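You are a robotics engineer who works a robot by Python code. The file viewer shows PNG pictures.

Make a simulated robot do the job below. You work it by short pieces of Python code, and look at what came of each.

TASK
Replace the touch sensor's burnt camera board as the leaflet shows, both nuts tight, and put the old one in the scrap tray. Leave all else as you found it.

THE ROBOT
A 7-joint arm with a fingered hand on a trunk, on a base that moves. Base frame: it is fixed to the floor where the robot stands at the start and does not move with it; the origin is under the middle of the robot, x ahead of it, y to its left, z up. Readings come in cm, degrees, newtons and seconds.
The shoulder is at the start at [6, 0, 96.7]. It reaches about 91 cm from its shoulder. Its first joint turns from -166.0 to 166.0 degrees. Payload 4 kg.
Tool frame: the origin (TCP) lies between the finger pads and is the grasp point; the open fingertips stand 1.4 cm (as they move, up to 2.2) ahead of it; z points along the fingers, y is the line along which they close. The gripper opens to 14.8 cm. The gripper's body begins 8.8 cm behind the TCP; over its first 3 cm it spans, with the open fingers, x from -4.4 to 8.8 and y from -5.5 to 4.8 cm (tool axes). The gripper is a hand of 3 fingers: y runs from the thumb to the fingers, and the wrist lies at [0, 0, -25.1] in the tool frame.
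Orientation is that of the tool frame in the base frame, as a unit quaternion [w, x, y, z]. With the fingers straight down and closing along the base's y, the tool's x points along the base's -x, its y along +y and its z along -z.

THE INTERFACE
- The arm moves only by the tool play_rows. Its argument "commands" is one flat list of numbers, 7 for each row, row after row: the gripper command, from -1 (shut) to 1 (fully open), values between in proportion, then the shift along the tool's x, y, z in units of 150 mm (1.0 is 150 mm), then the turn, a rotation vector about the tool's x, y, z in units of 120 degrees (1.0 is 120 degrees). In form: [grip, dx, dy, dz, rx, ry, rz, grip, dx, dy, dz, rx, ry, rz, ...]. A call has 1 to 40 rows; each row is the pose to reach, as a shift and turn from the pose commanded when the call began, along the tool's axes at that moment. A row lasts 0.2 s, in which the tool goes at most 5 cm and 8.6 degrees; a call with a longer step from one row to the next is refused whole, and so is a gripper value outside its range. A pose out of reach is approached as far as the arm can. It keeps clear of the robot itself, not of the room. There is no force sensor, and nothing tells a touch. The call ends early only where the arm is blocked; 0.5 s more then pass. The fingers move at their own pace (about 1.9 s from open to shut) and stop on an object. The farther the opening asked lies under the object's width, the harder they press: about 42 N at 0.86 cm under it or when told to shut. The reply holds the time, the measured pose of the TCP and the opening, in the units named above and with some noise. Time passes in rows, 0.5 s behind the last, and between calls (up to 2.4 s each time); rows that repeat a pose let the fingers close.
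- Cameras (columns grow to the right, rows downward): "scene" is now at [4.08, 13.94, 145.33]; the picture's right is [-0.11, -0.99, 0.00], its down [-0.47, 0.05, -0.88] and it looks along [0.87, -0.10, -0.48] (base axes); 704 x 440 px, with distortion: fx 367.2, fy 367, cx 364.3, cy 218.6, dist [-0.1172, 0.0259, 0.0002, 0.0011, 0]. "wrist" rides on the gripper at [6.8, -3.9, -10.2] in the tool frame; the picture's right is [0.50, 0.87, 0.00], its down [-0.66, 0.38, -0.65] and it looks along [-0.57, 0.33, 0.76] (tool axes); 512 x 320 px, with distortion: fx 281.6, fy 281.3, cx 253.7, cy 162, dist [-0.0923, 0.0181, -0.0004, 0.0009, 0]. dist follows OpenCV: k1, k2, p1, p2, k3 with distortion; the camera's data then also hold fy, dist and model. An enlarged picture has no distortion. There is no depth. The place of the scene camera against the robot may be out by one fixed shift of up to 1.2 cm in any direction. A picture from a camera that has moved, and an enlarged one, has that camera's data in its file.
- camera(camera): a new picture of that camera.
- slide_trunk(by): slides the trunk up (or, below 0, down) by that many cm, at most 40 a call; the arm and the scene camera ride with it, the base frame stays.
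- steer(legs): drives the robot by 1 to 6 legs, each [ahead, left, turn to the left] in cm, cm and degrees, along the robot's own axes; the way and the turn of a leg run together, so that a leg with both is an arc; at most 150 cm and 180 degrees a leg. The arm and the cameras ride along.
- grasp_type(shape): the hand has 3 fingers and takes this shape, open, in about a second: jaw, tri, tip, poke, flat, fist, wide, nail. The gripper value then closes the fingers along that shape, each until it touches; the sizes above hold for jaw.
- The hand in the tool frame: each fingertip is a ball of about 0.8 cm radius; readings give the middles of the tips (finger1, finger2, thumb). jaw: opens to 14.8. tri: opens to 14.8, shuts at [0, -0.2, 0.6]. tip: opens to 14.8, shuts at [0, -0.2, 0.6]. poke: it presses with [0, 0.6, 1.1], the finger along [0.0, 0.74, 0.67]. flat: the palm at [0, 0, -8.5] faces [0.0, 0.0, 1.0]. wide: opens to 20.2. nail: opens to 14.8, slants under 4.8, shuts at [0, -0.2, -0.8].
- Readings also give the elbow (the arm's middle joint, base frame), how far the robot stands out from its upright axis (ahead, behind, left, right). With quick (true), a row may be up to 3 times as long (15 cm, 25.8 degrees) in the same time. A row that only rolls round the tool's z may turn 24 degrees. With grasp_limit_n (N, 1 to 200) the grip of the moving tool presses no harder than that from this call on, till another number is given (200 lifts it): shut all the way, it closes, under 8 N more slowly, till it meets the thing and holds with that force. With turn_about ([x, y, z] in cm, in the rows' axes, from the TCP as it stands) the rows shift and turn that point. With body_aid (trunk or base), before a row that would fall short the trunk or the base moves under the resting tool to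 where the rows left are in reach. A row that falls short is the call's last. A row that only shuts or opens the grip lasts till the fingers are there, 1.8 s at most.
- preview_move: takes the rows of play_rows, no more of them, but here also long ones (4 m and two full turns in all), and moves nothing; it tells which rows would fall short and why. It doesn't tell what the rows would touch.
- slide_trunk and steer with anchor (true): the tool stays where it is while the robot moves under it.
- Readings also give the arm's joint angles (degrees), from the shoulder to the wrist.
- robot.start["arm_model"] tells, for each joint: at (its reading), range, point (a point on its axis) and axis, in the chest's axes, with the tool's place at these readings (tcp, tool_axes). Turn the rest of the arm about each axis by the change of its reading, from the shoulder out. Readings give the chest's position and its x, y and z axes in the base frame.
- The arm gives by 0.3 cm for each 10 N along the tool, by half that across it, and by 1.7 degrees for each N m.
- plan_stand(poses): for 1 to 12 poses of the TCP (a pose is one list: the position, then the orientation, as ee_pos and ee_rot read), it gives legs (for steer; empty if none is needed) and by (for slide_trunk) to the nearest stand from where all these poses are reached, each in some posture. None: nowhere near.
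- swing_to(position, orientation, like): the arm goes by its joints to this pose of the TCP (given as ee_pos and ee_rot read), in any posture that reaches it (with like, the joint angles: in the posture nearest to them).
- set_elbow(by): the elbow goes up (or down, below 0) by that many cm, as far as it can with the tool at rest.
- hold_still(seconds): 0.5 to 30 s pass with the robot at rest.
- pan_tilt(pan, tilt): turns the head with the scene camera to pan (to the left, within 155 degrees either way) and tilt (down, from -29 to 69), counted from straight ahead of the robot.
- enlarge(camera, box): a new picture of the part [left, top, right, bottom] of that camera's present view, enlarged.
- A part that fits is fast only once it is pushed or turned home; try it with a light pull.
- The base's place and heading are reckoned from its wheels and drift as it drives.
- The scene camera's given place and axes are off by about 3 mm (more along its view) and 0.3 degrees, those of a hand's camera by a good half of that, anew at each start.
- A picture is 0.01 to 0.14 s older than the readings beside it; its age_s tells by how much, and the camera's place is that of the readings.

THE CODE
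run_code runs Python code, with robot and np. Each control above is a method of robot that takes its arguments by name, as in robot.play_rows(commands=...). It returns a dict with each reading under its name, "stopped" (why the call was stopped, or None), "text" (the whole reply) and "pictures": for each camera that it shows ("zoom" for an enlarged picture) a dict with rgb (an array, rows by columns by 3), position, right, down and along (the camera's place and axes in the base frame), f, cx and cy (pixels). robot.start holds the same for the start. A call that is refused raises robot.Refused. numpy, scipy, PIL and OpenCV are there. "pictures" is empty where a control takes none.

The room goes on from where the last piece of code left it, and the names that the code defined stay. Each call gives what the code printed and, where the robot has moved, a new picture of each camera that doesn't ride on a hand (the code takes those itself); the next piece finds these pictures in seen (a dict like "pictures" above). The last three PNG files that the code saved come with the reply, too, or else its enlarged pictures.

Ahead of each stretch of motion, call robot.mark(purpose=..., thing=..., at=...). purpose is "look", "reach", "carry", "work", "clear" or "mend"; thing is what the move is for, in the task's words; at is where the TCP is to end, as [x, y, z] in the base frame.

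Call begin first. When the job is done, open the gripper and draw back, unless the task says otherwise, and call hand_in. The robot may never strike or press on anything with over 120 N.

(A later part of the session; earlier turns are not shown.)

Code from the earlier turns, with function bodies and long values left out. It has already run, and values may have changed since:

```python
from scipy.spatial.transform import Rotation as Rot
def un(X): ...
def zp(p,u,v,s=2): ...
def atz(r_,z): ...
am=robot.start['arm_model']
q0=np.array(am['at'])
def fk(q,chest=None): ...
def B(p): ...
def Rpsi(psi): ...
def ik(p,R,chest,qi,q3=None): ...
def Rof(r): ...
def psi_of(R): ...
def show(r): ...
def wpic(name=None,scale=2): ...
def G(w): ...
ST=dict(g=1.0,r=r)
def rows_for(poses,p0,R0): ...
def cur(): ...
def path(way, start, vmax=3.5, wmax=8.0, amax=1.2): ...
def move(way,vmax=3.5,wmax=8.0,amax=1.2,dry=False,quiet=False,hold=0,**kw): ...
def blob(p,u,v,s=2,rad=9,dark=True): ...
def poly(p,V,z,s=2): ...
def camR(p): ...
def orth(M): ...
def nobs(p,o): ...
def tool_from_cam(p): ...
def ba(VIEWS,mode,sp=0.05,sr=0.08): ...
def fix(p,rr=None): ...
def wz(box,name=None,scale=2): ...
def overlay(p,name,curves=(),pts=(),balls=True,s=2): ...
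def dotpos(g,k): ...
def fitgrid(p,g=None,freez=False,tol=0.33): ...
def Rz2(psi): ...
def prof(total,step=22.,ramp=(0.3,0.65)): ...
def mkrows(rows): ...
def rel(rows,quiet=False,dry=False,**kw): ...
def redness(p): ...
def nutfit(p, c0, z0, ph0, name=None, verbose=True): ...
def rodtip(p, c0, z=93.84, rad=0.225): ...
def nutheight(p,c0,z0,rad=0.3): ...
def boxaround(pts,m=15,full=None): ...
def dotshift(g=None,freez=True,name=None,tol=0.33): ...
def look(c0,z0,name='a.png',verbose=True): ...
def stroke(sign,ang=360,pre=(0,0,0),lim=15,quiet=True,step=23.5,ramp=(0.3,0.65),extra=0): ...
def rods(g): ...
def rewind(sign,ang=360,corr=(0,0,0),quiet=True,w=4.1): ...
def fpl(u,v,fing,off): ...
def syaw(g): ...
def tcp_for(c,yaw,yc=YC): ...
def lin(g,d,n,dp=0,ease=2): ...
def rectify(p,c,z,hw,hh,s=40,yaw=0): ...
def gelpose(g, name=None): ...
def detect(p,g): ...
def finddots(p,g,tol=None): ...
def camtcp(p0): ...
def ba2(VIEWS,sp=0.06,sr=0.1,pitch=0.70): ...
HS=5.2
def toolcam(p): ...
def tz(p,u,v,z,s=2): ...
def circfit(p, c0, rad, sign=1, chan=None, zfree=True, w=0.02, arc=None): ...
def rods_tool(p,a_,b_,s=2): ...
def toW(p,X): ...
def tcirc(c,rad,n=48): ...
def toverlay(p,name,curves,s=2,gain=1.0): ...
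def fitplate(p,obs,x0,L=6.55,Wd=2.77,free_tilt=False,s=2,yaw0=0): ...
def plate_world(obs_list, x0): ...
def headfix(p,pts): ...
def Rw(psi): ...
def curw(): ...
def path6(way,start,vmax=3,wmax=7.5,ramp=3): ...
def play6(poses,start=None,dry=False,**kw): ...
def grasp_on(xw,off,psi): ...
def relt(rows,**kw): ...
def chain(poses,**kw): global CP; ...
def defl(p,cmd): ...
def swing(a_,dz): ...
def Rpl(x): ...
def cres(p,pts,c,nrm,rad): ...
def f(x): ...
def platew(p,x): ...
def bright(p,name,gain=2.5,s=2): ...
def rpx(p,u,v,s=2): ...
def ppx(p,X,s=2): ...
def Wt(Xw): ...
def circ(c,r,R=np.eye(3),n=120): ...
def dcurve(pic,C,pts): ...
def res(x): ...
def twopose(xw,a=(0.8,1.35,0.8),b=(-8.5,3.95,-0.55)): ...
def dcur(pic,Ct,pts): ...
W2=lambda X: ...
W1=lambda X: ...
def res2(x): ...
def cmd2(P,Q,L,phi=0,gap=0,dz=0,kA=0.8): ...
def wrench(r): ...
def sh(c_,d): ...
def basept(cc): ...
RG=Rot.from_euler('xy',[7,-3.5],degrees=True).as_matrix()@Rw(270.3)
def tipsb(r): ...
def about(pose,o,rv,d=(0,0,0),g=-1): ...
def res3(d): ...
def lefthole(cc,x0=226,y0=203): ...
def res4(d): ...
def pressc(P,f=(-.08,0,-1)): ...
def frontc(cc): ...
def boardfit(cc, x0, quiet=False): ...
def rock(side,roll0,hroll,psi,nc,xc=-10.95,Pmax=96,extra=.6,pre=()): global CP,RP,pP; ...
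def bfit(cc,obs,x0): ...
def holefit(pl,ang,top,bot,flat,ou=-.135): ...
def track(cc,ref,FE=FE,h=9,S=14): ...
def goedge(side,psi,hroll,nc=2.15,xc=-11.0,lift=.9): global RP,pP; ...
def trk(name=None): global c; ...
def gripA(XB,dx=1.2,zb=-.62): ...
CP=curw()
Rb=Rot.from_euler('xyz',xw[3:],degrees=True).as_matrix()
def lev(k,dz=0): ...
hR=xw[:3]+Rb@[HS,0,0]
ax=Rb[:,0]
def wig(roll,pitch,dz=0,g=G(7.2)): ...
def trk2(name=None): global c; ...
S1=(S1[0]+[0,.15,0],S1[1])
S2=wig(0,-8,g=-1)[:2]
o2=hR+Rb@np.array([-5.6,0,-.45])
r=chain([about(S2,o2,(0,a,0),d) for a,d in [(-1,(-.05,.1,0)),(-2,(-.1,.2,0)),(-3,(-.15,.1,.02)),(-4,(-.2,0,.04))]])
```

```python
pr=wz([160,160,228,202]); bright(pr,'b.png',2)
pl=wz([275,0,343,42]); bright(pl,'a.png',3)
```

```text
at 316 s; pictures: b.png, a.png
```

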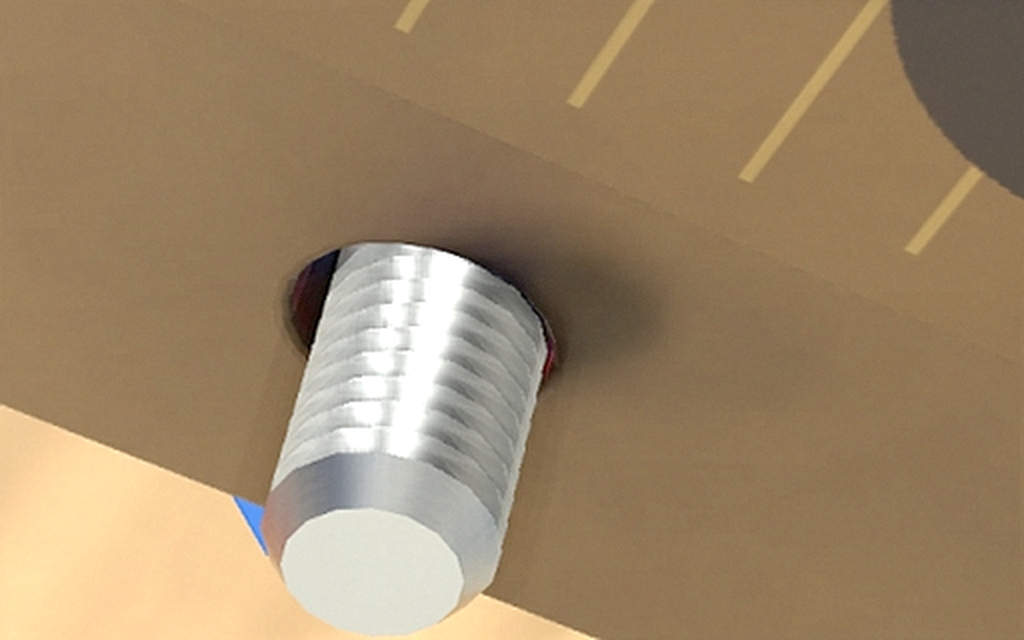

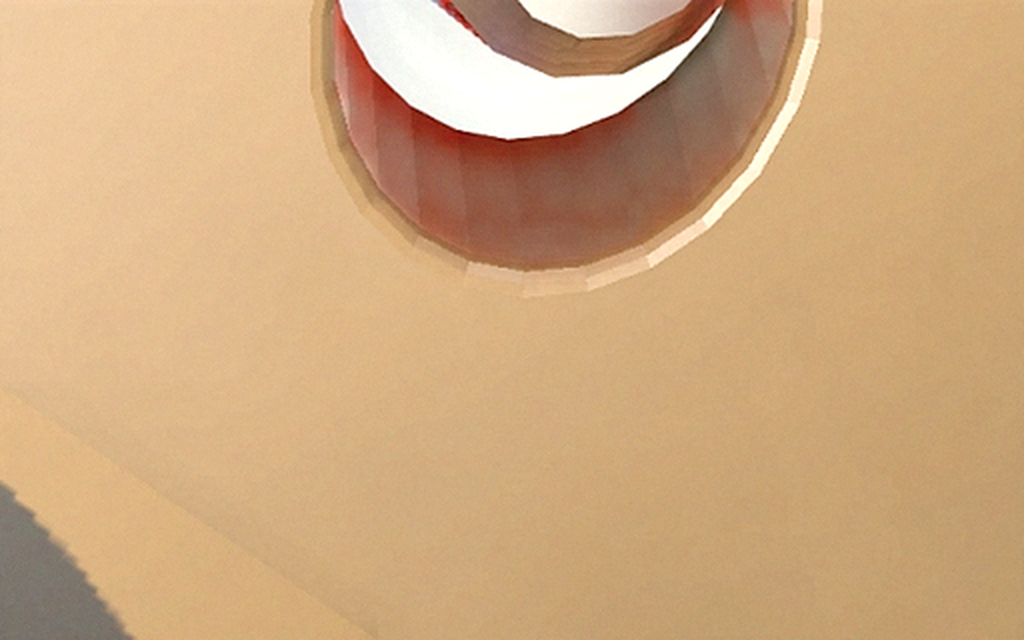

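```python
S3=(CP[0].copy(),CP[1].copy()); cg3=hR+Rb@np.array([-5,0,-.45])
r=chain([about(S3,cg3,ax*a,(0,dn,0)) for a,dn in [(1.5,.15),(4,.3),(6,.45),(3,.5),(0,.5)]]); wrench(r); tipsb(r); trk2('c.png')
pr=wz([160,160,228,202]); bright(pr,'b.png',2)
pl=wz([275,0,343,42]); bright(pl,'a.png',3)
```

```text
t 317.5 tcp [71.94 59.69 93.31] psi 180.71 tilt [-3.4  -1.04] w 6.2 q [32.1, 52.2, 26.3, 73.4, -20.0, 60.9, -4.9] tips [[1.58, 1.5, 0.21], [-2.23, 1.43, 0.34], [-0.04, -5.02, 0.48]] chestz 113.82  
F on env [ 4. -1.  4.] M [-0.23 -0.28  0.  ]
  tips board frame [[-5.87, 3.35, -0.58], [-2.08, 3.27, -0.18], [-4.24, -3.17, -0.66]]
{'FR': [-0.3, 1.7], 'FL': [-3.2, -0.8], 'BL': [-0.1, -3.9], 'lens': [-2.8, -1.4]}
at 317 s; pictures: scene, c.png, b.png, a.png
```

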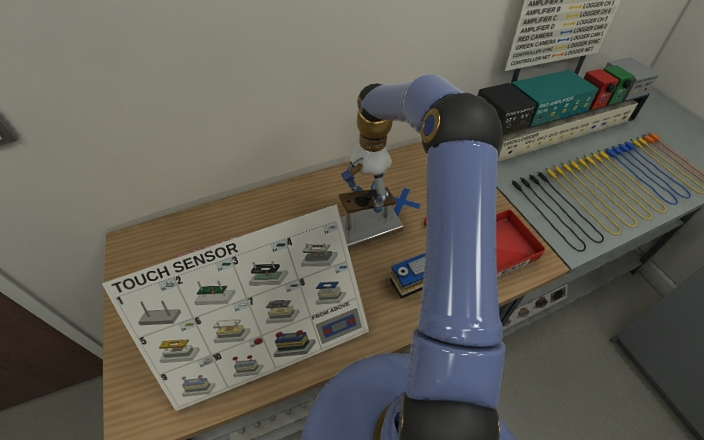

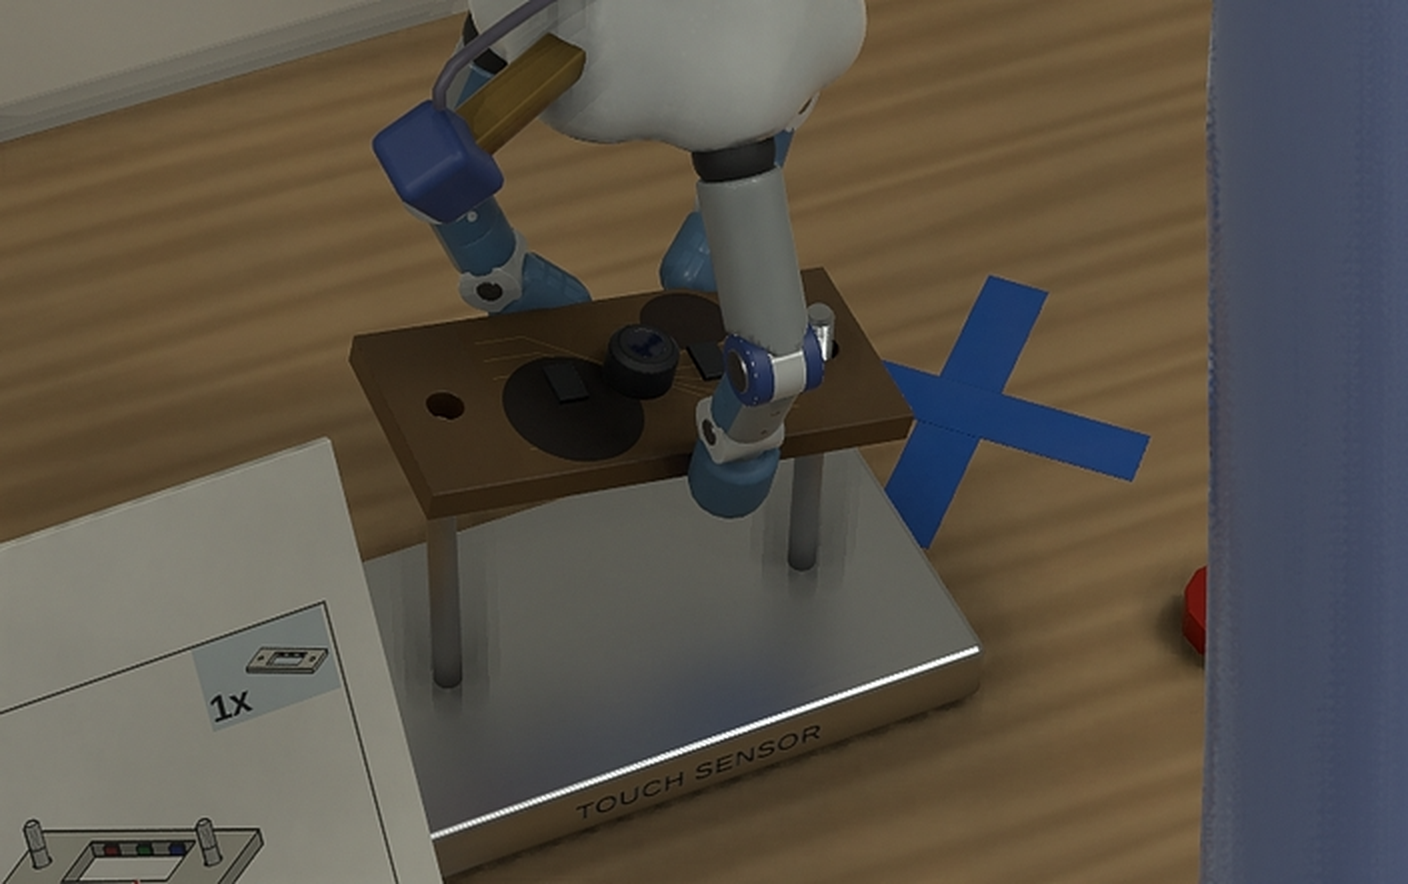

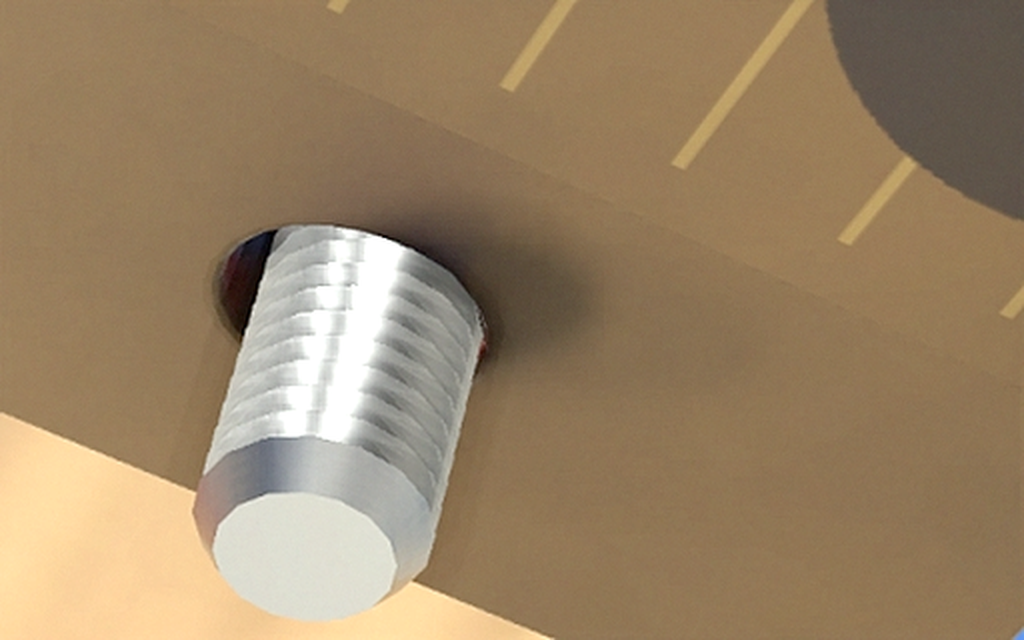

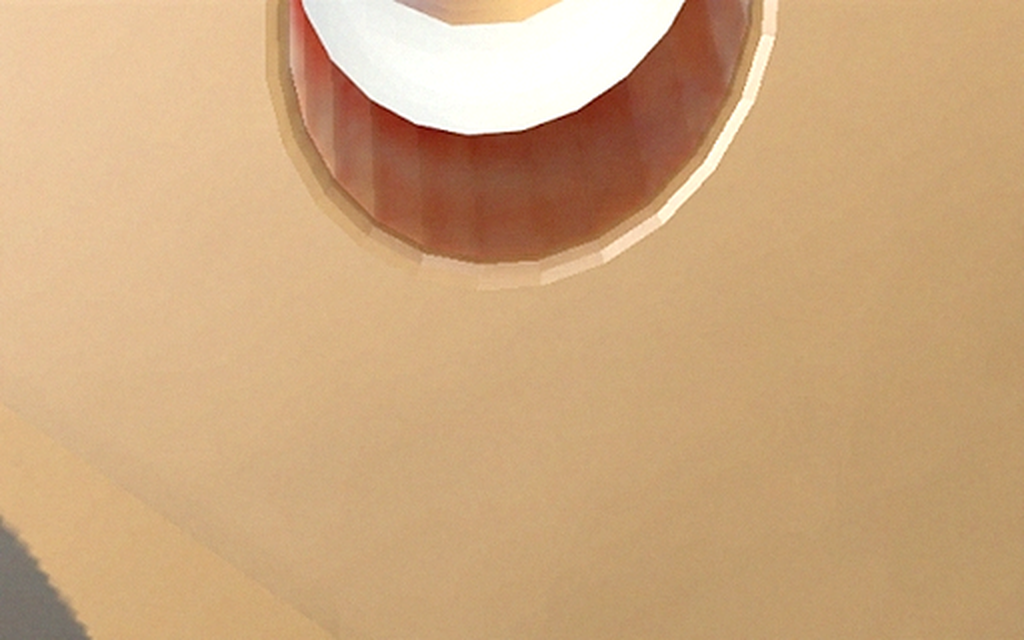

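```python
S4=(CP[0].copy(),CP[1].copy()); o4=hR+Rb@np.array([-2.3,2.8,-.45])
r=chain([about(S4,o4,(-.28*a,-a,0)) for a in (1.2,3,4.8,6)]); wrench(r); tipsb(r); trk2('c.png')
pr=wz([160,150,228,192]); bright(pr,'b.png',2)
p=wz([0,0,512,320],'w.png',scale=2)
```

```text
t 318.7 tcp [71.9  59.87 93.42] psi 180.92 tilt [ 3.08 -3.21] w 6.24 q [26.9, 51.8, 22.6, 72.6, -24.1, 62.5, -0.4] tips [[1.51, 1.46, 0.22], [-2.08, 1.36, 0.25], [-0.04, -5.02, 0.48]] chestz 113.82  
F on env [  1. -12.  -5.] M [ 0.07  0.   -0.13]
  tips board frame [[-5.79, 3.49, -0.69], [-2.31, 3.38, 0.18], [-4.28, -3.0, -0.35]]
{'FR': [1.2, -8.5], 'FL': [-5.0, 10.2], 'BL': [-3.1, 11.0], 'lens': [-21.5, -22.1]}
at 319 s; pictures: scene, c.png, b.png, w.png
```

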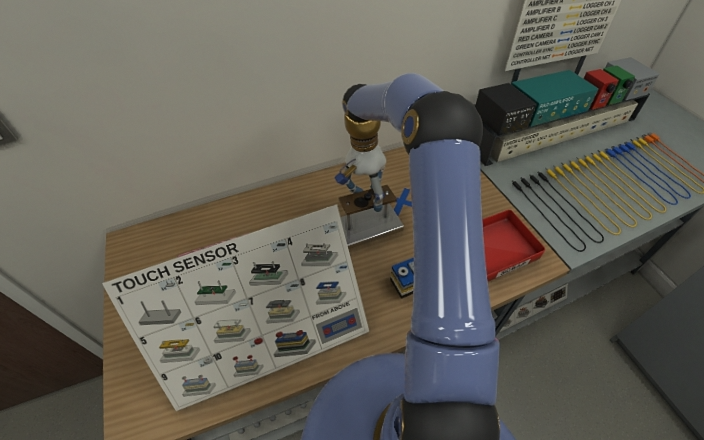

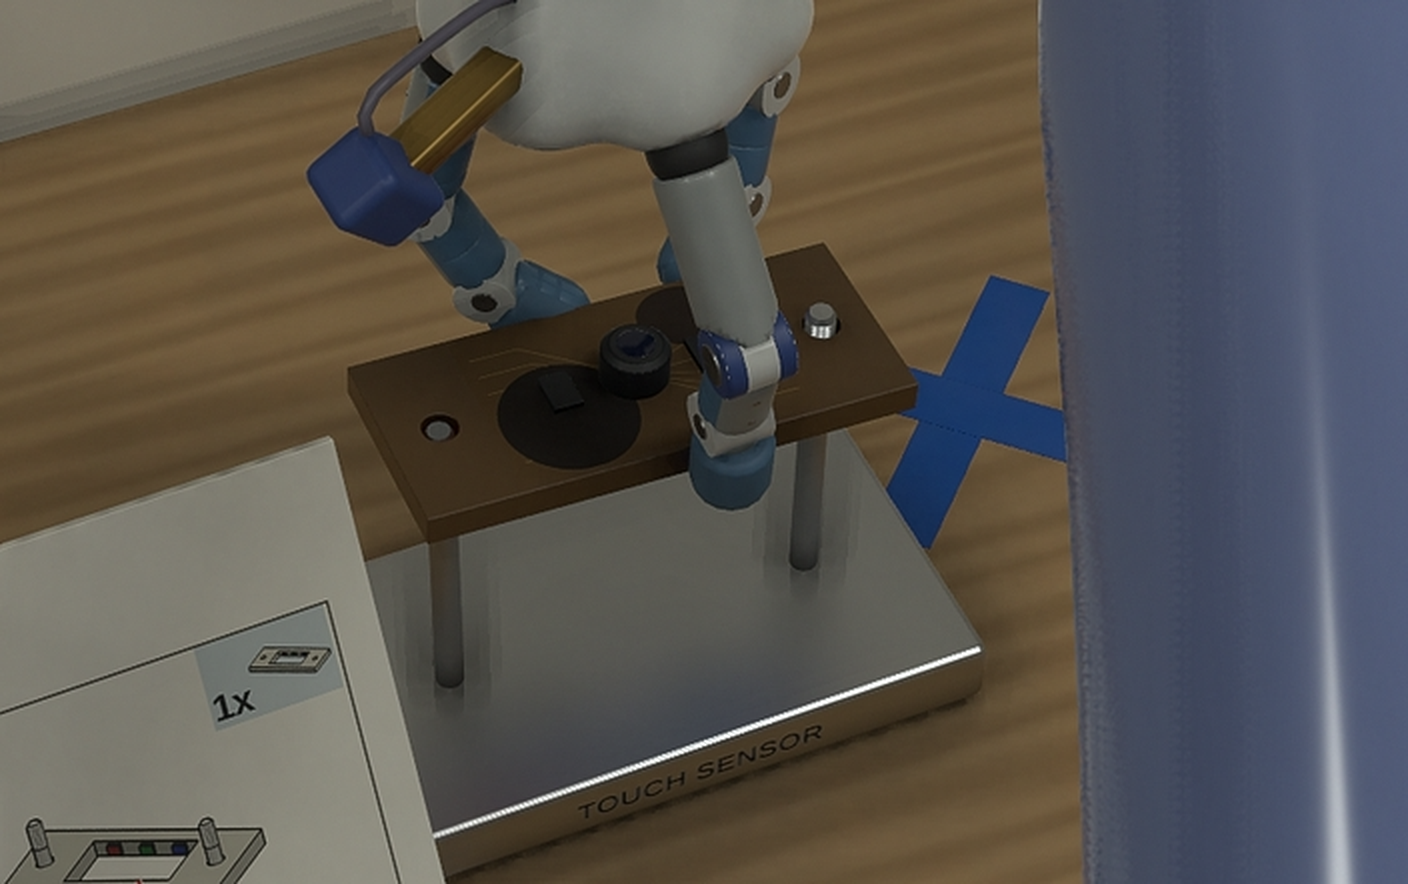

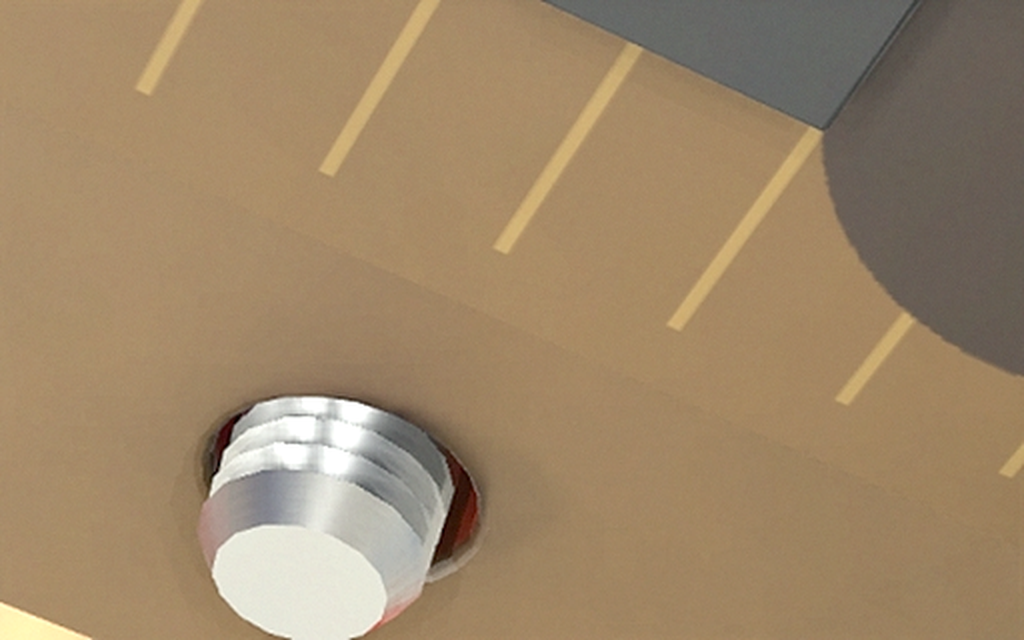

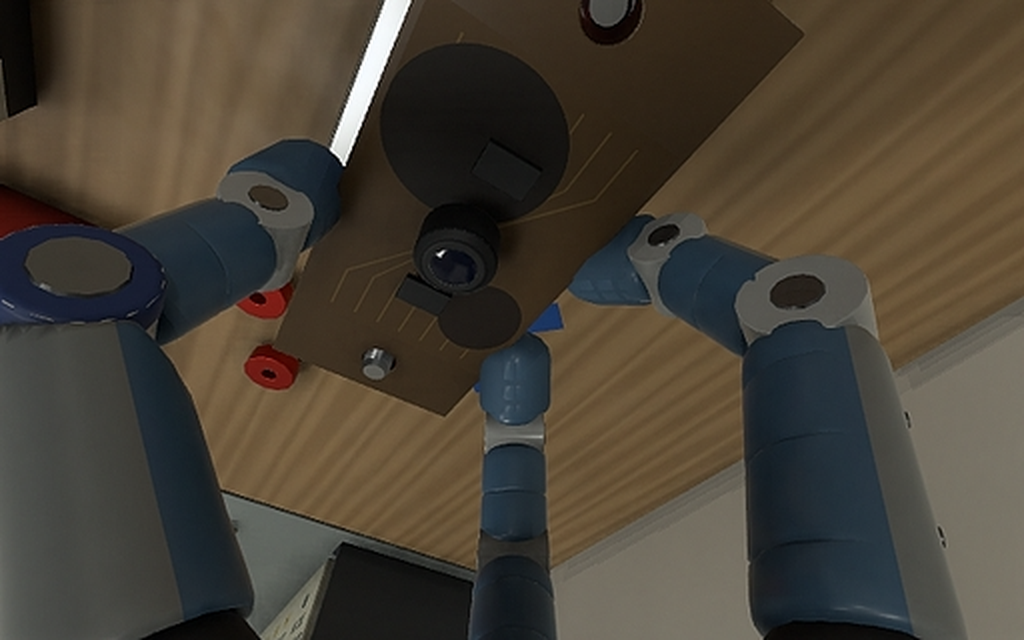

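```python
x=fitplate(p,{(-1,-1):(272,347),(-1,1):(445,416),(1,1):(804,34),'hR':(379,362),'hL':(611,16)},[1.2,-1.6,0],L=6.58,Wd=2.78,free_tilt=True,yaw0=0)
xw=platew(p,x); Rb=Rot.from_euler('xyz',xw[3:],degrees=True).as_matrix(); hR=xw[:3]+Rb@[HS,0,0]; tipsb(r)
```

```text
plate [ 0.98 -1.82 -0.32  1.05 -1.46  6.01] res [ 0.14  0.89 -0.05  0.03  0.03  0.97  0.24 -0.76 -0.22 -1.06]
centre [70.93 58.06 93.79] roll,pitch,yaw [-1.68  2.94 -0.52] hL [65.73 58.1  94.06] hR [76.12 58.01 93.53]
  tips board frame [[-5.73, 3.26, -0.69], [-2.16, 3.23, -0.34], [-4.04, -3.19, -0.6]]
at 319 s; pictures: none, as the robot has not moved
```

```python
S5=(CP[0].copy(),CP[1].copy()); o5=xw[:3]+Rb@[-HS,0,-.45]
robot.mark(purpose='work',thing='burnt camera board',at=B(CP[0]+[0,0,1.7]).tolist())
r=chain([about(S5,o5,(1.6*k,-3*k,0),(0,0,z)) for k,z in [(.35,0),(.8,.1),(1,.35),(1,.7),(1,1.1),(1,1.4)]]); wrench(r); trk2('c.png')
p=wz([0,0,512,320],'w.png',scale=2)
```

```text
t 320.2 tcp [71.92 59.78 95.14] psi 180.69 tilt [ 5.83 -1.37] w 6.24 q [25.8, 48.4, 21.5, 75.6, -25.4, 60.8, 1.8] tips [[1.59, 1.5, 0.34], [-2.08, 1.36, 0.25], [-0.04, -5.02, 0.48]] chestz 113.82  
F on env [-0. -6. -4.] M [-0.07 -0.13 -0.08]
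{'FR': [14.7, 20.2], 'FL': [-5.1, -4.2], 'BL': [-4.0, -5.9], 'lens': [-7.2, -22.1]}
at 320 s; pictures: scene, c.png, w.png
```

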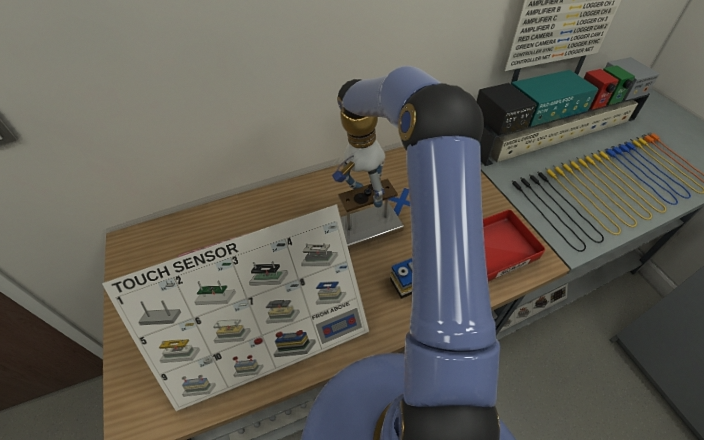

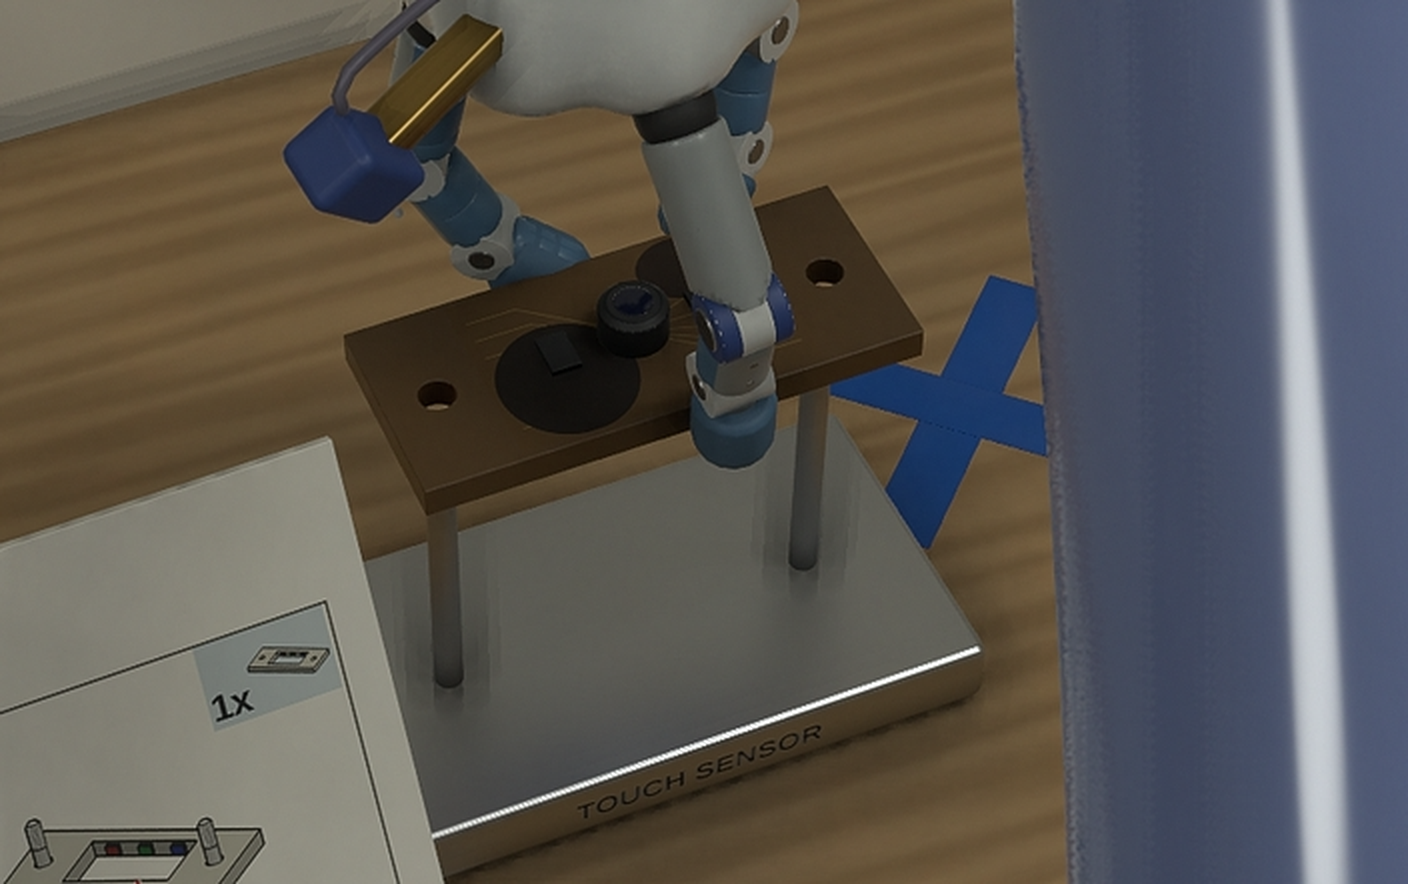

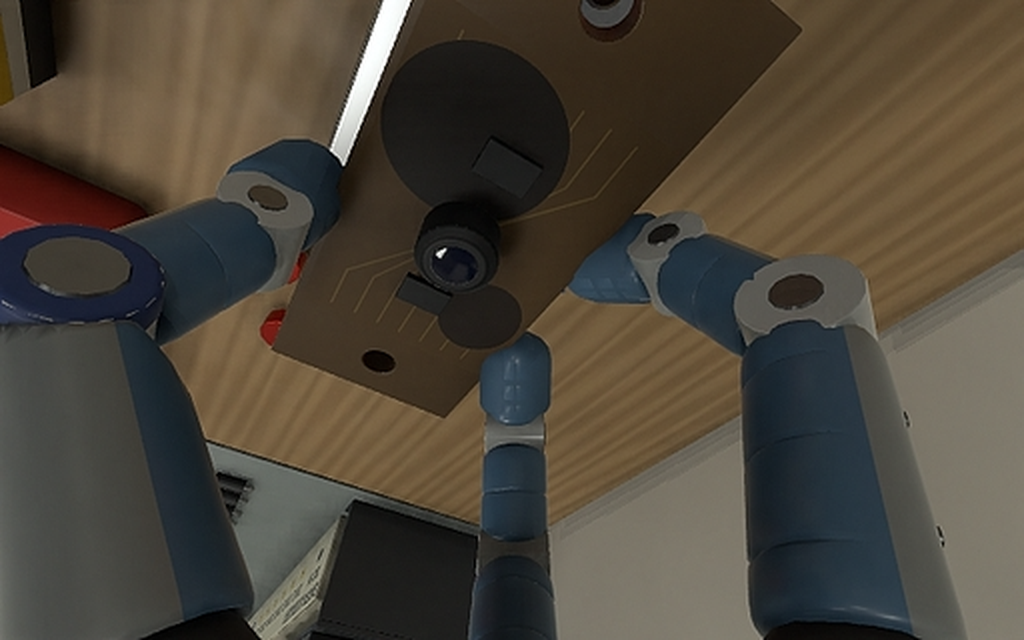

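```python
Rc=CP[1]; tr_=np.array([98.3,40.1,84.05])
robot.mark(purpose='carry',thing='burnt camera board',at=B(tr_).tolist())
way=[(np.array(w),Rc,-1) for w in [(72.6,59.3,97.3),(80,54,97.6),(92,44.8,94.5),(97.8,40.5,91.0),(98.3,40.1,88.6)]]
ps=path6(way,(CP[0],CP[1],-1),vmax=4.0,ramp=4); print(len(ps)); play6(ps,CP,dry=True)
r=chain(ps)
p=wz([0,0,512,320],'w.png',scale=2)
```

```text
13
13 every row is in reach
fingertips at the last pose, as now bent (base frame): [[81.0, -67.3, 88.2], [82.6, -70.6, 88.6], [76.0, -71.7, 88.3]]
t 323.2 tcp [98.25 40.18 88.57] psi 180.60 tilt [ 5.79 -1.53] w 6.2 q [60.6, 48.3, 18.7, 88.7, -27.4, 44.5, -28.7] tips [[1.56, 1.41, 0.33], [-2.0, 1.41, 0.33], [-0.03, -5.11, 0.45]] chestz 113.63
at 323 s; pictures: scene, w.png
```

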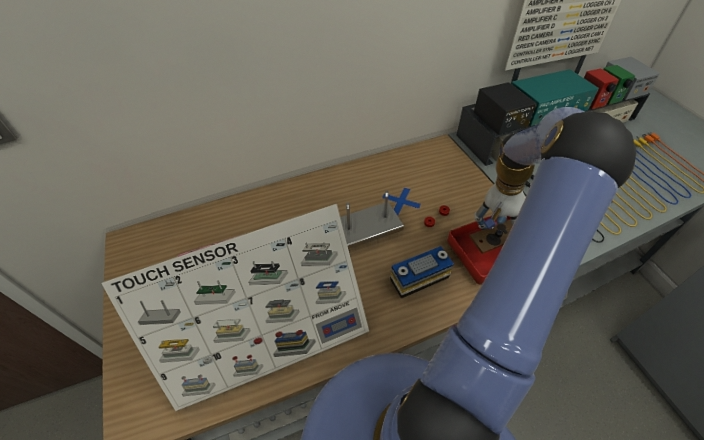

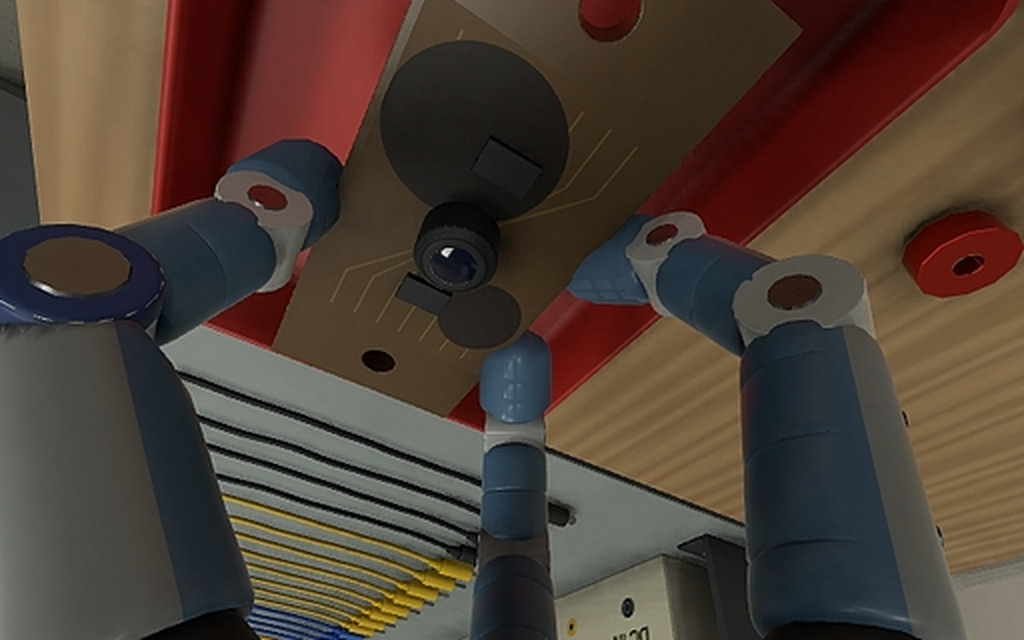

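```python
for q in [(163,0),(152,205),(215,325),(470,425),(560,400),(760,235),(1000,25),(1020,0)]: print(q,un(atz(zp(p,*q),86.3)))
```

```text
(163, 0) [97.14 30.84 86.3 ]
(152, 205) [102.99  30.94  86.3 ]
(215, 325) [107.3   33.24  86.3 ]
(470, 425) [107.43  43.48  86.3 ]
(560, 400) [103.8   45.52  86.3 ]
(760, 235) [94.52 45.67 86.3 ]
(1000, 25) [88.67 45.53 86.3 ]
(1020, 0) [88.26 45.39 86.3 ]
at 323 s; pictures: none, as the robot has not moved
```

```python
ps=path6([(tr_,Rc,-1)],(CP[0],CP[1],-1),vmax=1.6,ramp=2)
r=chain(ps); wrench(r)
robot.mark(purpose='clear',thing='burnt camera board',at=B([97.5,41,91.5]).tolist())
g=G(8.8)
ps=[(tr_,Rc,g)]+path6([(tr_+[0,0,3.5],Rc,g),(np.array([97.6,40.8,91.5]),Rw(180),G(9.5))],(tr_,Rc,g),vmax=3,ramp=2)
r=chain(ps)
p=wz([0,0,512,320],'w.png',scale=2)
```

```text
t 324.5 tcp [98.27 40.16 84.14] psi 180.75 tilt [ 5.73 -1.42] w 6.2 q [59.1, 53.2, 16.5, 88.1, -28.9, 40.0, -27.3] tips [[1.56, 1.41, 0.33], [-2.0, 1.41, 0.33], [-0.03, -5.11, 0.45]] chestz 113.63  
F on env [ 1. -4. -3.] M [-0.04 -0.19 -0.11]
t 327.0 tcp [97.61 40.87 91.52] psi 180.33 tilt [ 0.06 -0.1 ] w 9.49 q [63.9, 47.7, 22.7, 84.4, -21.2, 52.2, -34.7] tips [[4.82, 2.77, 0.61], [-4.79, 2.79, 0.52], [-0.05, -5.6, 0.61]] chestz 113.63
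at 327 s; pictures: scene, w.png
```

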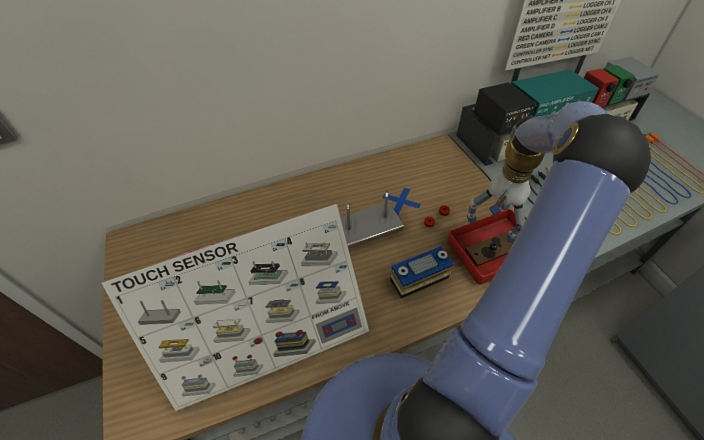

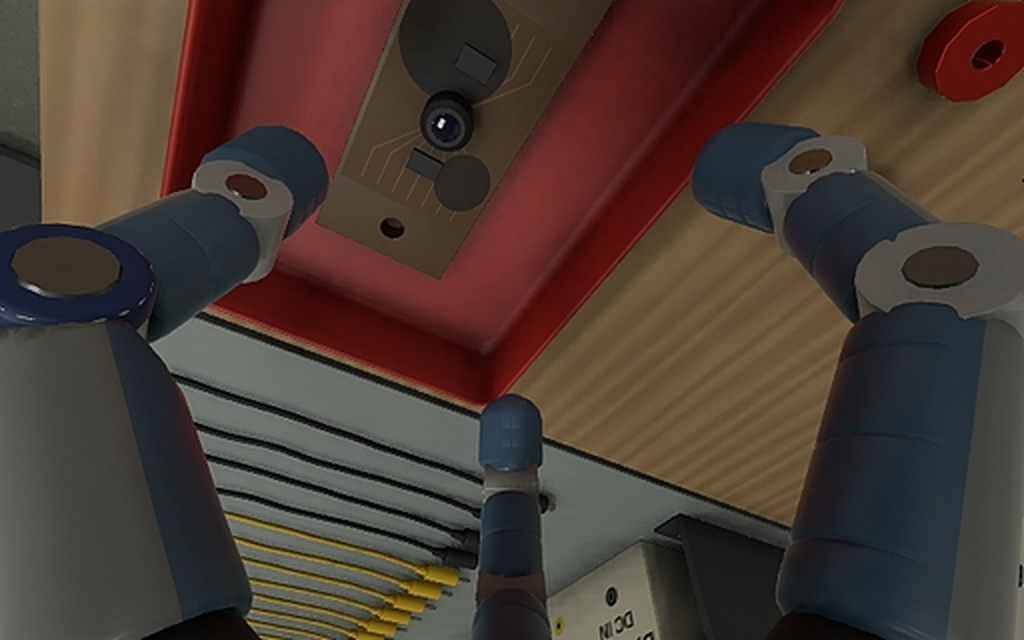

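```python
print(CP)
r=robot.camera(camera='scene')
from PIL import Image
Image.fromarray(r['pictures']['scene']['rgb']).resize((1408,880),Image.LANCZOS).save('s.png')
print(r['text'])
```

```text
(array([97.6, 40.8, 91.5]), array([[-1.,  0., -0.],
       [ 0.,  1.,  0.],
       [ 0.,  0., -1.]]))
taken
at 327 s; pictures: s.png
```

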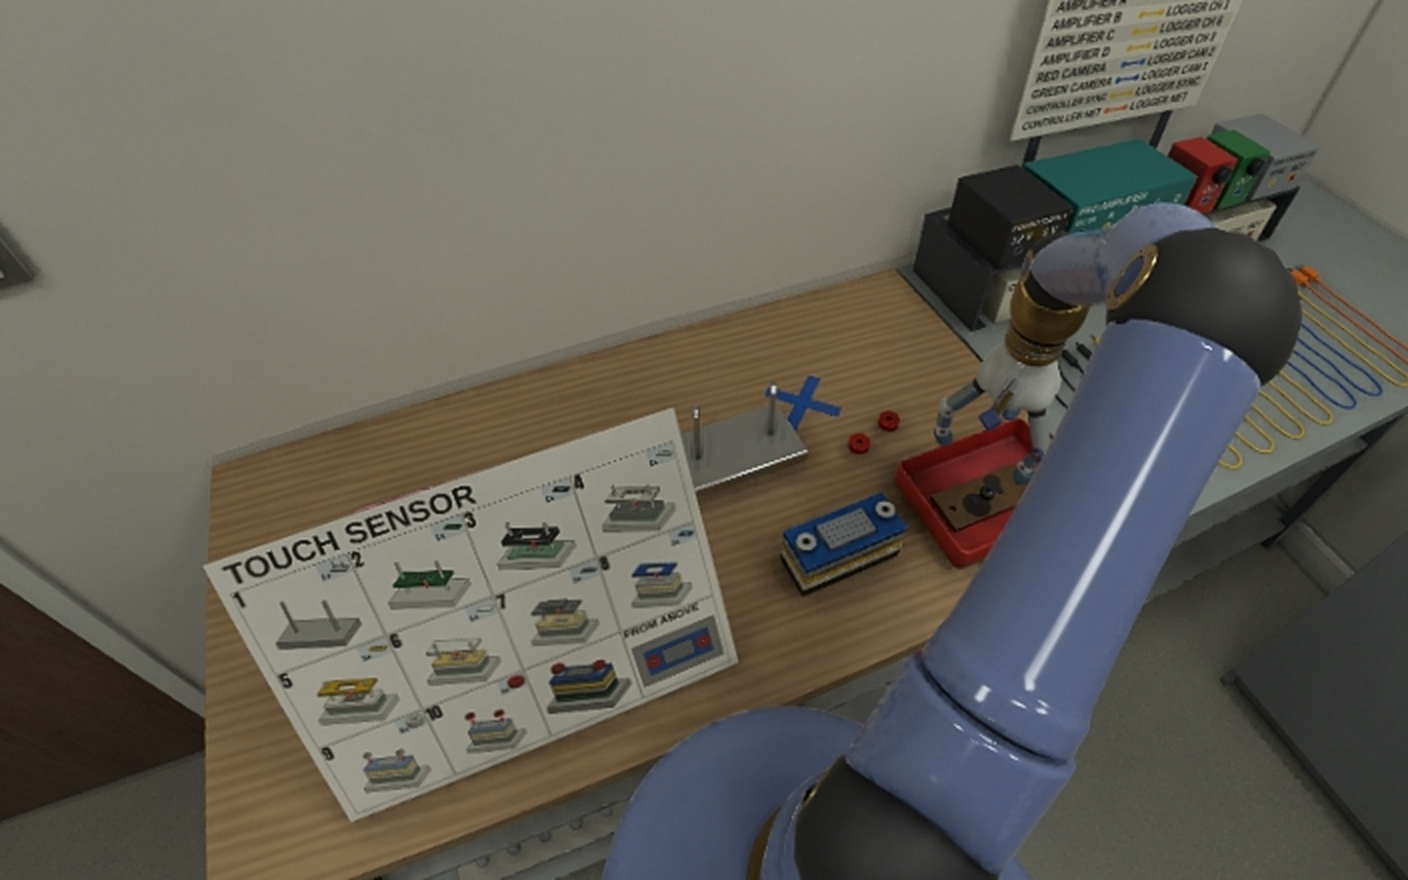

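```python
print(ST['psi'],ST['g'])
way=[(94,46,97.5,180,G(9.5)),(84,57,99,180,G(9.6)),(60,63,99,180,G(9.7)),(42,63,96.5,180,G(9.7)),(34.2,63.4,92,180,G(9.7))]
move(way,vmax=4.5,dry=True)
```

```text
180.32563946857442 0.28378378378378377
19 every row is in reach
fingertips at the last pose, as now bent (base frame): [[72.8, 3.9, 91.7], [77.1, -4.7, 91.6], [67.4, -4.1, 91.6]]
at 327 s; pictures: scene
```

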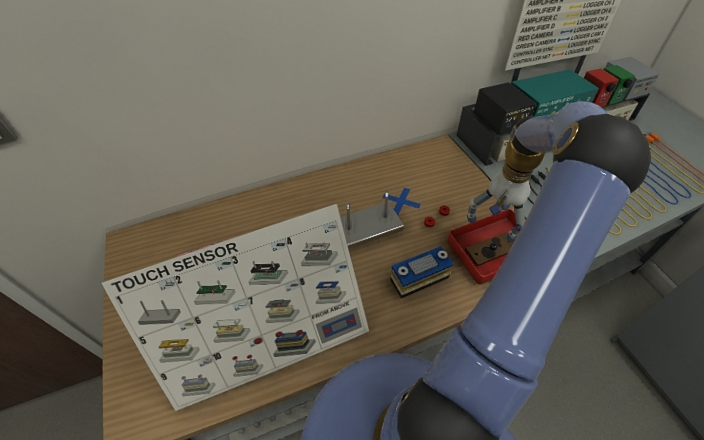

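```python
r=ST['r']; print([k for k in r])
chest=(np.array(r['chest_position']),np.array(r['chest_axes']).T) if 'chest_position' in r else None
qk=[k for k in r if 'joint' in k]; print(qk)
q=np.array(r[qk[0]],float)
pp,RR,pts=fk(q,chest); print(un(pp),[un(x).round(1) for x in pts])
edge=np.array([[u,43,109.6] for u in np.linspace(17.5,59.5,43)])
def clr(pts,p):
    P=np.array([un(x) for x in pts]+[un(p)]); best=1e9
    for a,b in zip(P[:-1],P[1:]):
        for t in np.linspace(0,1,20): best=min(best,np.linalg.norm(edge-(a+t*(b-a)),axis=1).min())
    return best
for q3 in (22.7,0,40):
  qi=q.copy()
  for w in [(84,57,99),(72,60,99),(60,63,99),(50,63,98),(42,63,96.5),(34,63.4,92),(34,63.4,84.5)]:
    qi,e=ik(B(w),Rpsi(180),chest,qi,q3); pp,RR,pts=fk(qi,chest); print(q3,w,qi.round(0),round(e,2),'elbow',un(pts[3]).round(0),'clear',round(clr(pts,pp),1))
```

```text
['stopped', 'text', 'time_s', 'ee_pos', 'ee_rot', 'grip_width', 'shape', 'fingertips', 'joint angles', 'elbow', "joints allow a turn about the tool's z of", 'trunk travel left (down, up)', 'robot x, y, heading', 'stands out', 'chest position', 'chest axes', 'head pan, tilt', 'pictures']
['joint angles', "joints allow a turn about the tool's z of"]
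[ 54.88  18.21 -22.04] [array([  2.7,   5.3, -16.2]), array([2.7, 5.3, 0. ]), array([10.2,  5.2,  6.8]), array([29.9,  6.3, 20.2]), array([39.6, 10. , 16.5]), array([54.9, 18.2,  3. ]), array([54.9, 18.2, -4. ])]
Traceback (most recent call last):
  File "code154", line 15, in <module>
    qi,e=ik(B(w),Rpsi(180),chest,qi,q3); pp,RR,pts=fk(qi,chest); print(q3,w,qi.round(0),round(e,2),'elbow',un(pts[3]).round(0),'clear',round(clr(pts,pp),1))
         ~~^^^^^^^^^^^^^^^^^^^^^^^^^^^^
  File "code14", line 13, in ik
    s=least_squares(f,np.clip(qi,RG[:,0]+.1,RG[:,1]-.1),bounds=(RG[:,0],RG[:,1])); return s.x,np.linalg.norm(s.fun[:6])
                      ~~~~~~~^^^^^^^^^^^^^^^^^^^^^^^^^^
ValueError: operands could not be broadcast together with shapes (7,) (3,) (3,)
at 327 s; pictures: none, as the robot has not moved
```

```python
chest=(np.array(r['chest position']),np.array(r['chest axes']).T)
print(np.array(RG).shape, np.array(q0).shape)
pp,RR,pts=fk(q,chest); print(un(pp),[un(x).round(1) for x in pts])
RG=np.array([j['range'] for j in am['joints']],float) if 'joints' in am else RG
print(RG)
for q3 in (22.7,0,40):
  qi=q.copy()
  for w in [(84,57,99),(72,60,99),(60,63,99),(50,63,98),(42,63,96.5),(34,63.4,92),(34,63.4,84.5)]:
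    qi,e=ik(B(w),Rpsi(180),chest,qi,q3); pp,RR,pts=fk(qi,chest); print(q3,w,qi.round(0),round(e,2),'elbow',un(pts[3]).round(0),'clear',round(clr(pts,pp),1))
```

```text
(3, 3) (7,)
[97.5  40.93 91.59] [array([57.1,  5.5, 97.5]), array([ 57.1,   5.5, 113.6]), array([ 63.8,   8.8, 120.4]), array([ 80.8,  18.9, 133.8]), array([ 87.7,  26.6, 130.1]), array([ 97.5,  40.9, 116.7]), array([ 97.5,  40.9, 109.7])]
[[ 0.01 -1.    0.06]
 [-0.99 -0.01  0.12]
 [-0.12 -0.06 -0.99]]
Traceback (most recent call last):
  File "code155", line 9, in <module>
    qi,e=ik(B(w),Rpsi(180),chest,qi,q3); pp,RR,pts=fk(qi,chest); print(q3,w,qi.round(0),round(e,2),'elbow',un(pts[3]).round(0),'clear',round(clr(pts,pp),1))
         ~~^^^^^^^^^^^^^^^^^^^^^^^^^^^^
  File "code14", line 13, in ik
    s=least_squares(f,np.clip(qi,RG[:,0]+.1,RG[:,1]-.1),bounds=(RG[:,0],RG[:,1])); return s.x,np.linalg.norm(s.fun[:6])
                      ~~~~~~~^^^^^^^^^^^^^^^^^^^^^^^^^^
ValueError: operands could not be broadcast together with shapes (7,) (3,) (3,)
at 327 s; pictures: none, as the robot has not moved
```

```python
print(am.keys())
RG=np.array(am['range'],float) if 'range' in am else np.array([j['range'] for j in am[[k for k in am if isinstance(am[k],list) and isinstance(am[k][0],dict)][0]]],float)
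print(RG.tolist())
for q3 in (22.7,0,40):
  qi=q.copy()
  for w in [(84,57,99),(72,60,99),(60,63,99),(50,63,98),(42,63,96.5),(34,63.4,92),(34,63.4,84.5)]:
    qi,e=ik(B(w),Rpsi(180),chest,qi,q3); pp,RR,pts=fk(qi,chest); print(q3,w,qi.round(0),round(e,2),'elbow',un(pts[3]).round(0),'clear',round(clr(pts,pp),1))
```

```text
dict_keys(['at', 'range', 'point', 'axis', 'slides', 'tcp', 'tool_axes'])
[[-164.0, 164.0], [-84.0, 118.0], [-147.0, 147.0], [2.0, 147.0], [-164.0, 164.0], [-115.0, 115.0], [-172.0, 172.0]]
22.7 (84, 57, 99) [ 40.  49.  23.  67. -18.  67. -17.] 0.0 elbow [ 74.  28. 133.] clear 28.2
22.7 (72, 60, 99) [ 29.  46.  23.  73. -18.  65.  -4.] 0.0 elbow [ 69.  29. 135.] clear 21.1
22.7 (60, 63, 99) [ 16.  48.  23.  69. -18.  66.   8.] 0.0 elbow [ 63.  32. 134.] clear 20.0
22.7 (50, 63, 98) [  6.  49.  23.  68. -19.  66.  18.] 0.0 elbow [ 58.  33. 133.] clear 20.0
22.7 (42, 63, 96.5) [ -3.  53.  23.  64. -20.  67.  25.] 0.0 elbow [ 54.  34. 131.] clear 19.4
22.7 (34, 63.4, 92) [-12.  63.  23.  53. -22.  68.  31.] 0.0 elbow [ 49.  36. 126.] clear 15.5
22.7 (34, 63.4, 84.5) [-12.  70.  23.  52. -24.  62.  32.] 0.0 elbow [ 49.  37. 122.] clear 11.0
0 (84, 57, 99) [ 28.  47.  -0.  67.   0.  66. -28.] 0.0 elbow [ 70.  30. 134.] clear 27.5
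0 (72, 60, 99) [ 16.  44.   0.  73.   0.  63. -15.] 0.0 elbow [ 64.  31. 135.] clear 21.1
0 (60, 63, 99) [ 3. 46.  0. 69.  0. 65. -3.] 0.0 elbow [ 58.  32. 134.] clear 20.0
0 (50, 63, 98) [-7. 47.  0. 68.  0. 64.  7.] 0.0 elbow [ 54.  33. 134.] clear 20.0
0 (42, 63, 96.5) [-14.  51.   0.  64.   0.  65.  15.] 0.0 elbow [ 50.  33. 132.] clear 19.4
0 (34, 63.4, 92) [-21.  61.  -0.  53.   0.  66.  22.] 0.0 elbow [ 46.  35. 127.] clear 15.5
0 (34, 63.4, 84.5) [-21.  68.  -0.  52.  -0.  60.  22.] 0.0 elbow [ 45.  36. 123.] clear 10.9
40 (84, 57, 99) [ 49.  53.  40.  67. -33.  71.  -9.] 0.0 elbow [ 77.  26. 132.] clear 28.2
40 (72, 60, 99) [ 38.  50.  40.  73. -32.  68.   4.] 0.0 elbow [ 72.  29. 133.] clear 21.1
40 (60, 63, 99) [ 25.  52.  40.  69. -33.  70.  16.] 0.0 elbow [ 67.  32. 132.] clear 20.0
40 (50, 63, 98) [ 14.  53.  40.  68. -33.  69.  26.] 0.0 elbow [ 62.  34. 132.] clear 20.0
40 (42, 63, 96.5) [  5.  57.  40.  64. -35.  70.  33.] 0.0 elbow [ 57.  35. 130.] clear 18.8
40 (34, 63.4, 92) [ -5.  66.  40.  53. -38.  72.  38.] 0.0 elbow [ 52.  37. 125.] clear 14.6
40 (34, 63.4, 84.5) [ -5.  74.  40.  52. -43.  66.  40.] 0.0 elbow [ 52.  38. 120.] clear 9.8
at 327 s; pictures: none, as the robot has not moved
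```

```python
robot.mark(purpose='reach',thing='new camera board',at=list(map(float,B([33.7,63.2,91.5]))))
way=[(94,46,97.5,180,G(9.5)),(84,57,99,180,G(9.6)),(60,63,99,180,G(9.7)),(42,63,96.5,180,G(9.7)),(33.7,63.2,91.5,180,G(9.7))]
r=move(way,vmax=4.5)
p=wz([0,0,512,320],'w.png',scale=2)
```

```text
t 331.9 tcp [33.86 63.55 91.88] psi 179.66 tilt [-0.14 -0.22] w 9.56 q [-11.4, 64.0, 24.1, 51.0, -23.1, 68.8, 32.0] tips [[4.82, 2.77, 0.61], [-4.79, 2.79, 0.52], [-0.05, -5.6, 0.61]] chestz 113.68
at 332 s; pictures: scene, w.png
```

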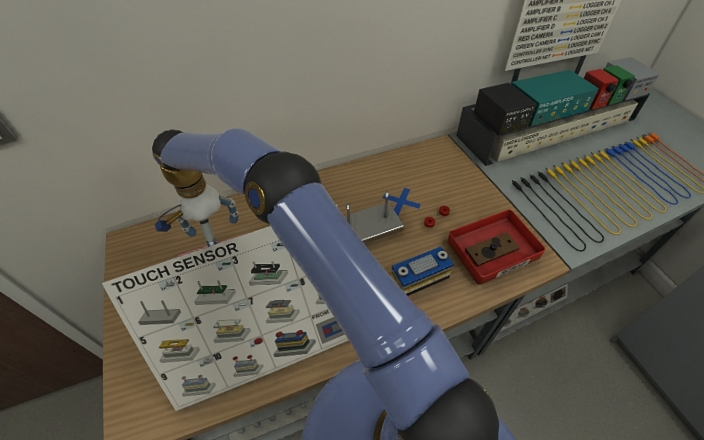

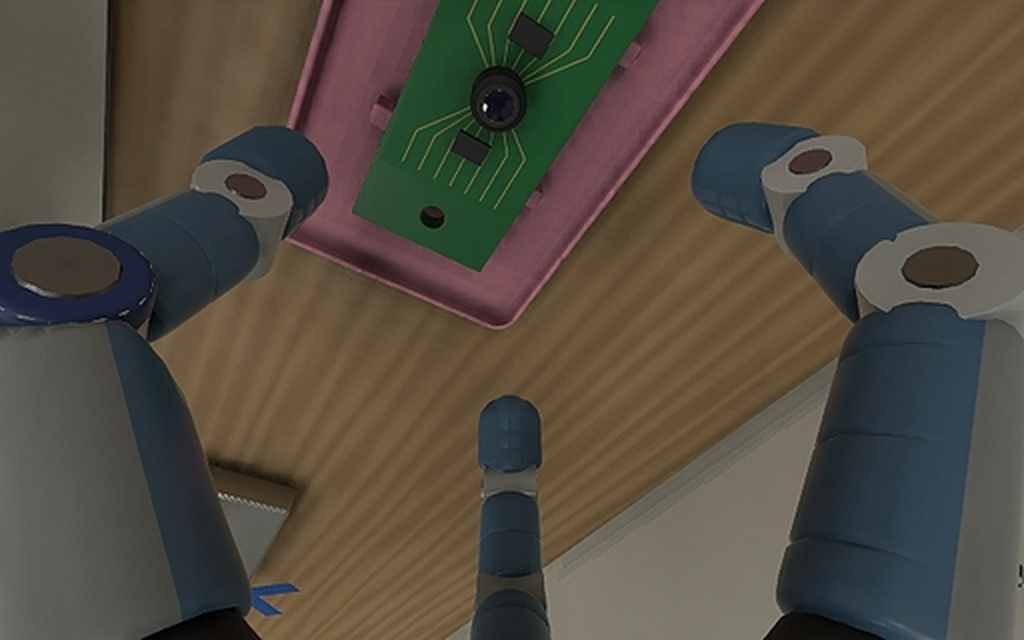

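```python
pA=wz([130,0,390,170],'a.png',scale=2); print(pA['rgb'].shape)
```

```text
(320, 512, 3)
at 332 s; pictures: a.png
```

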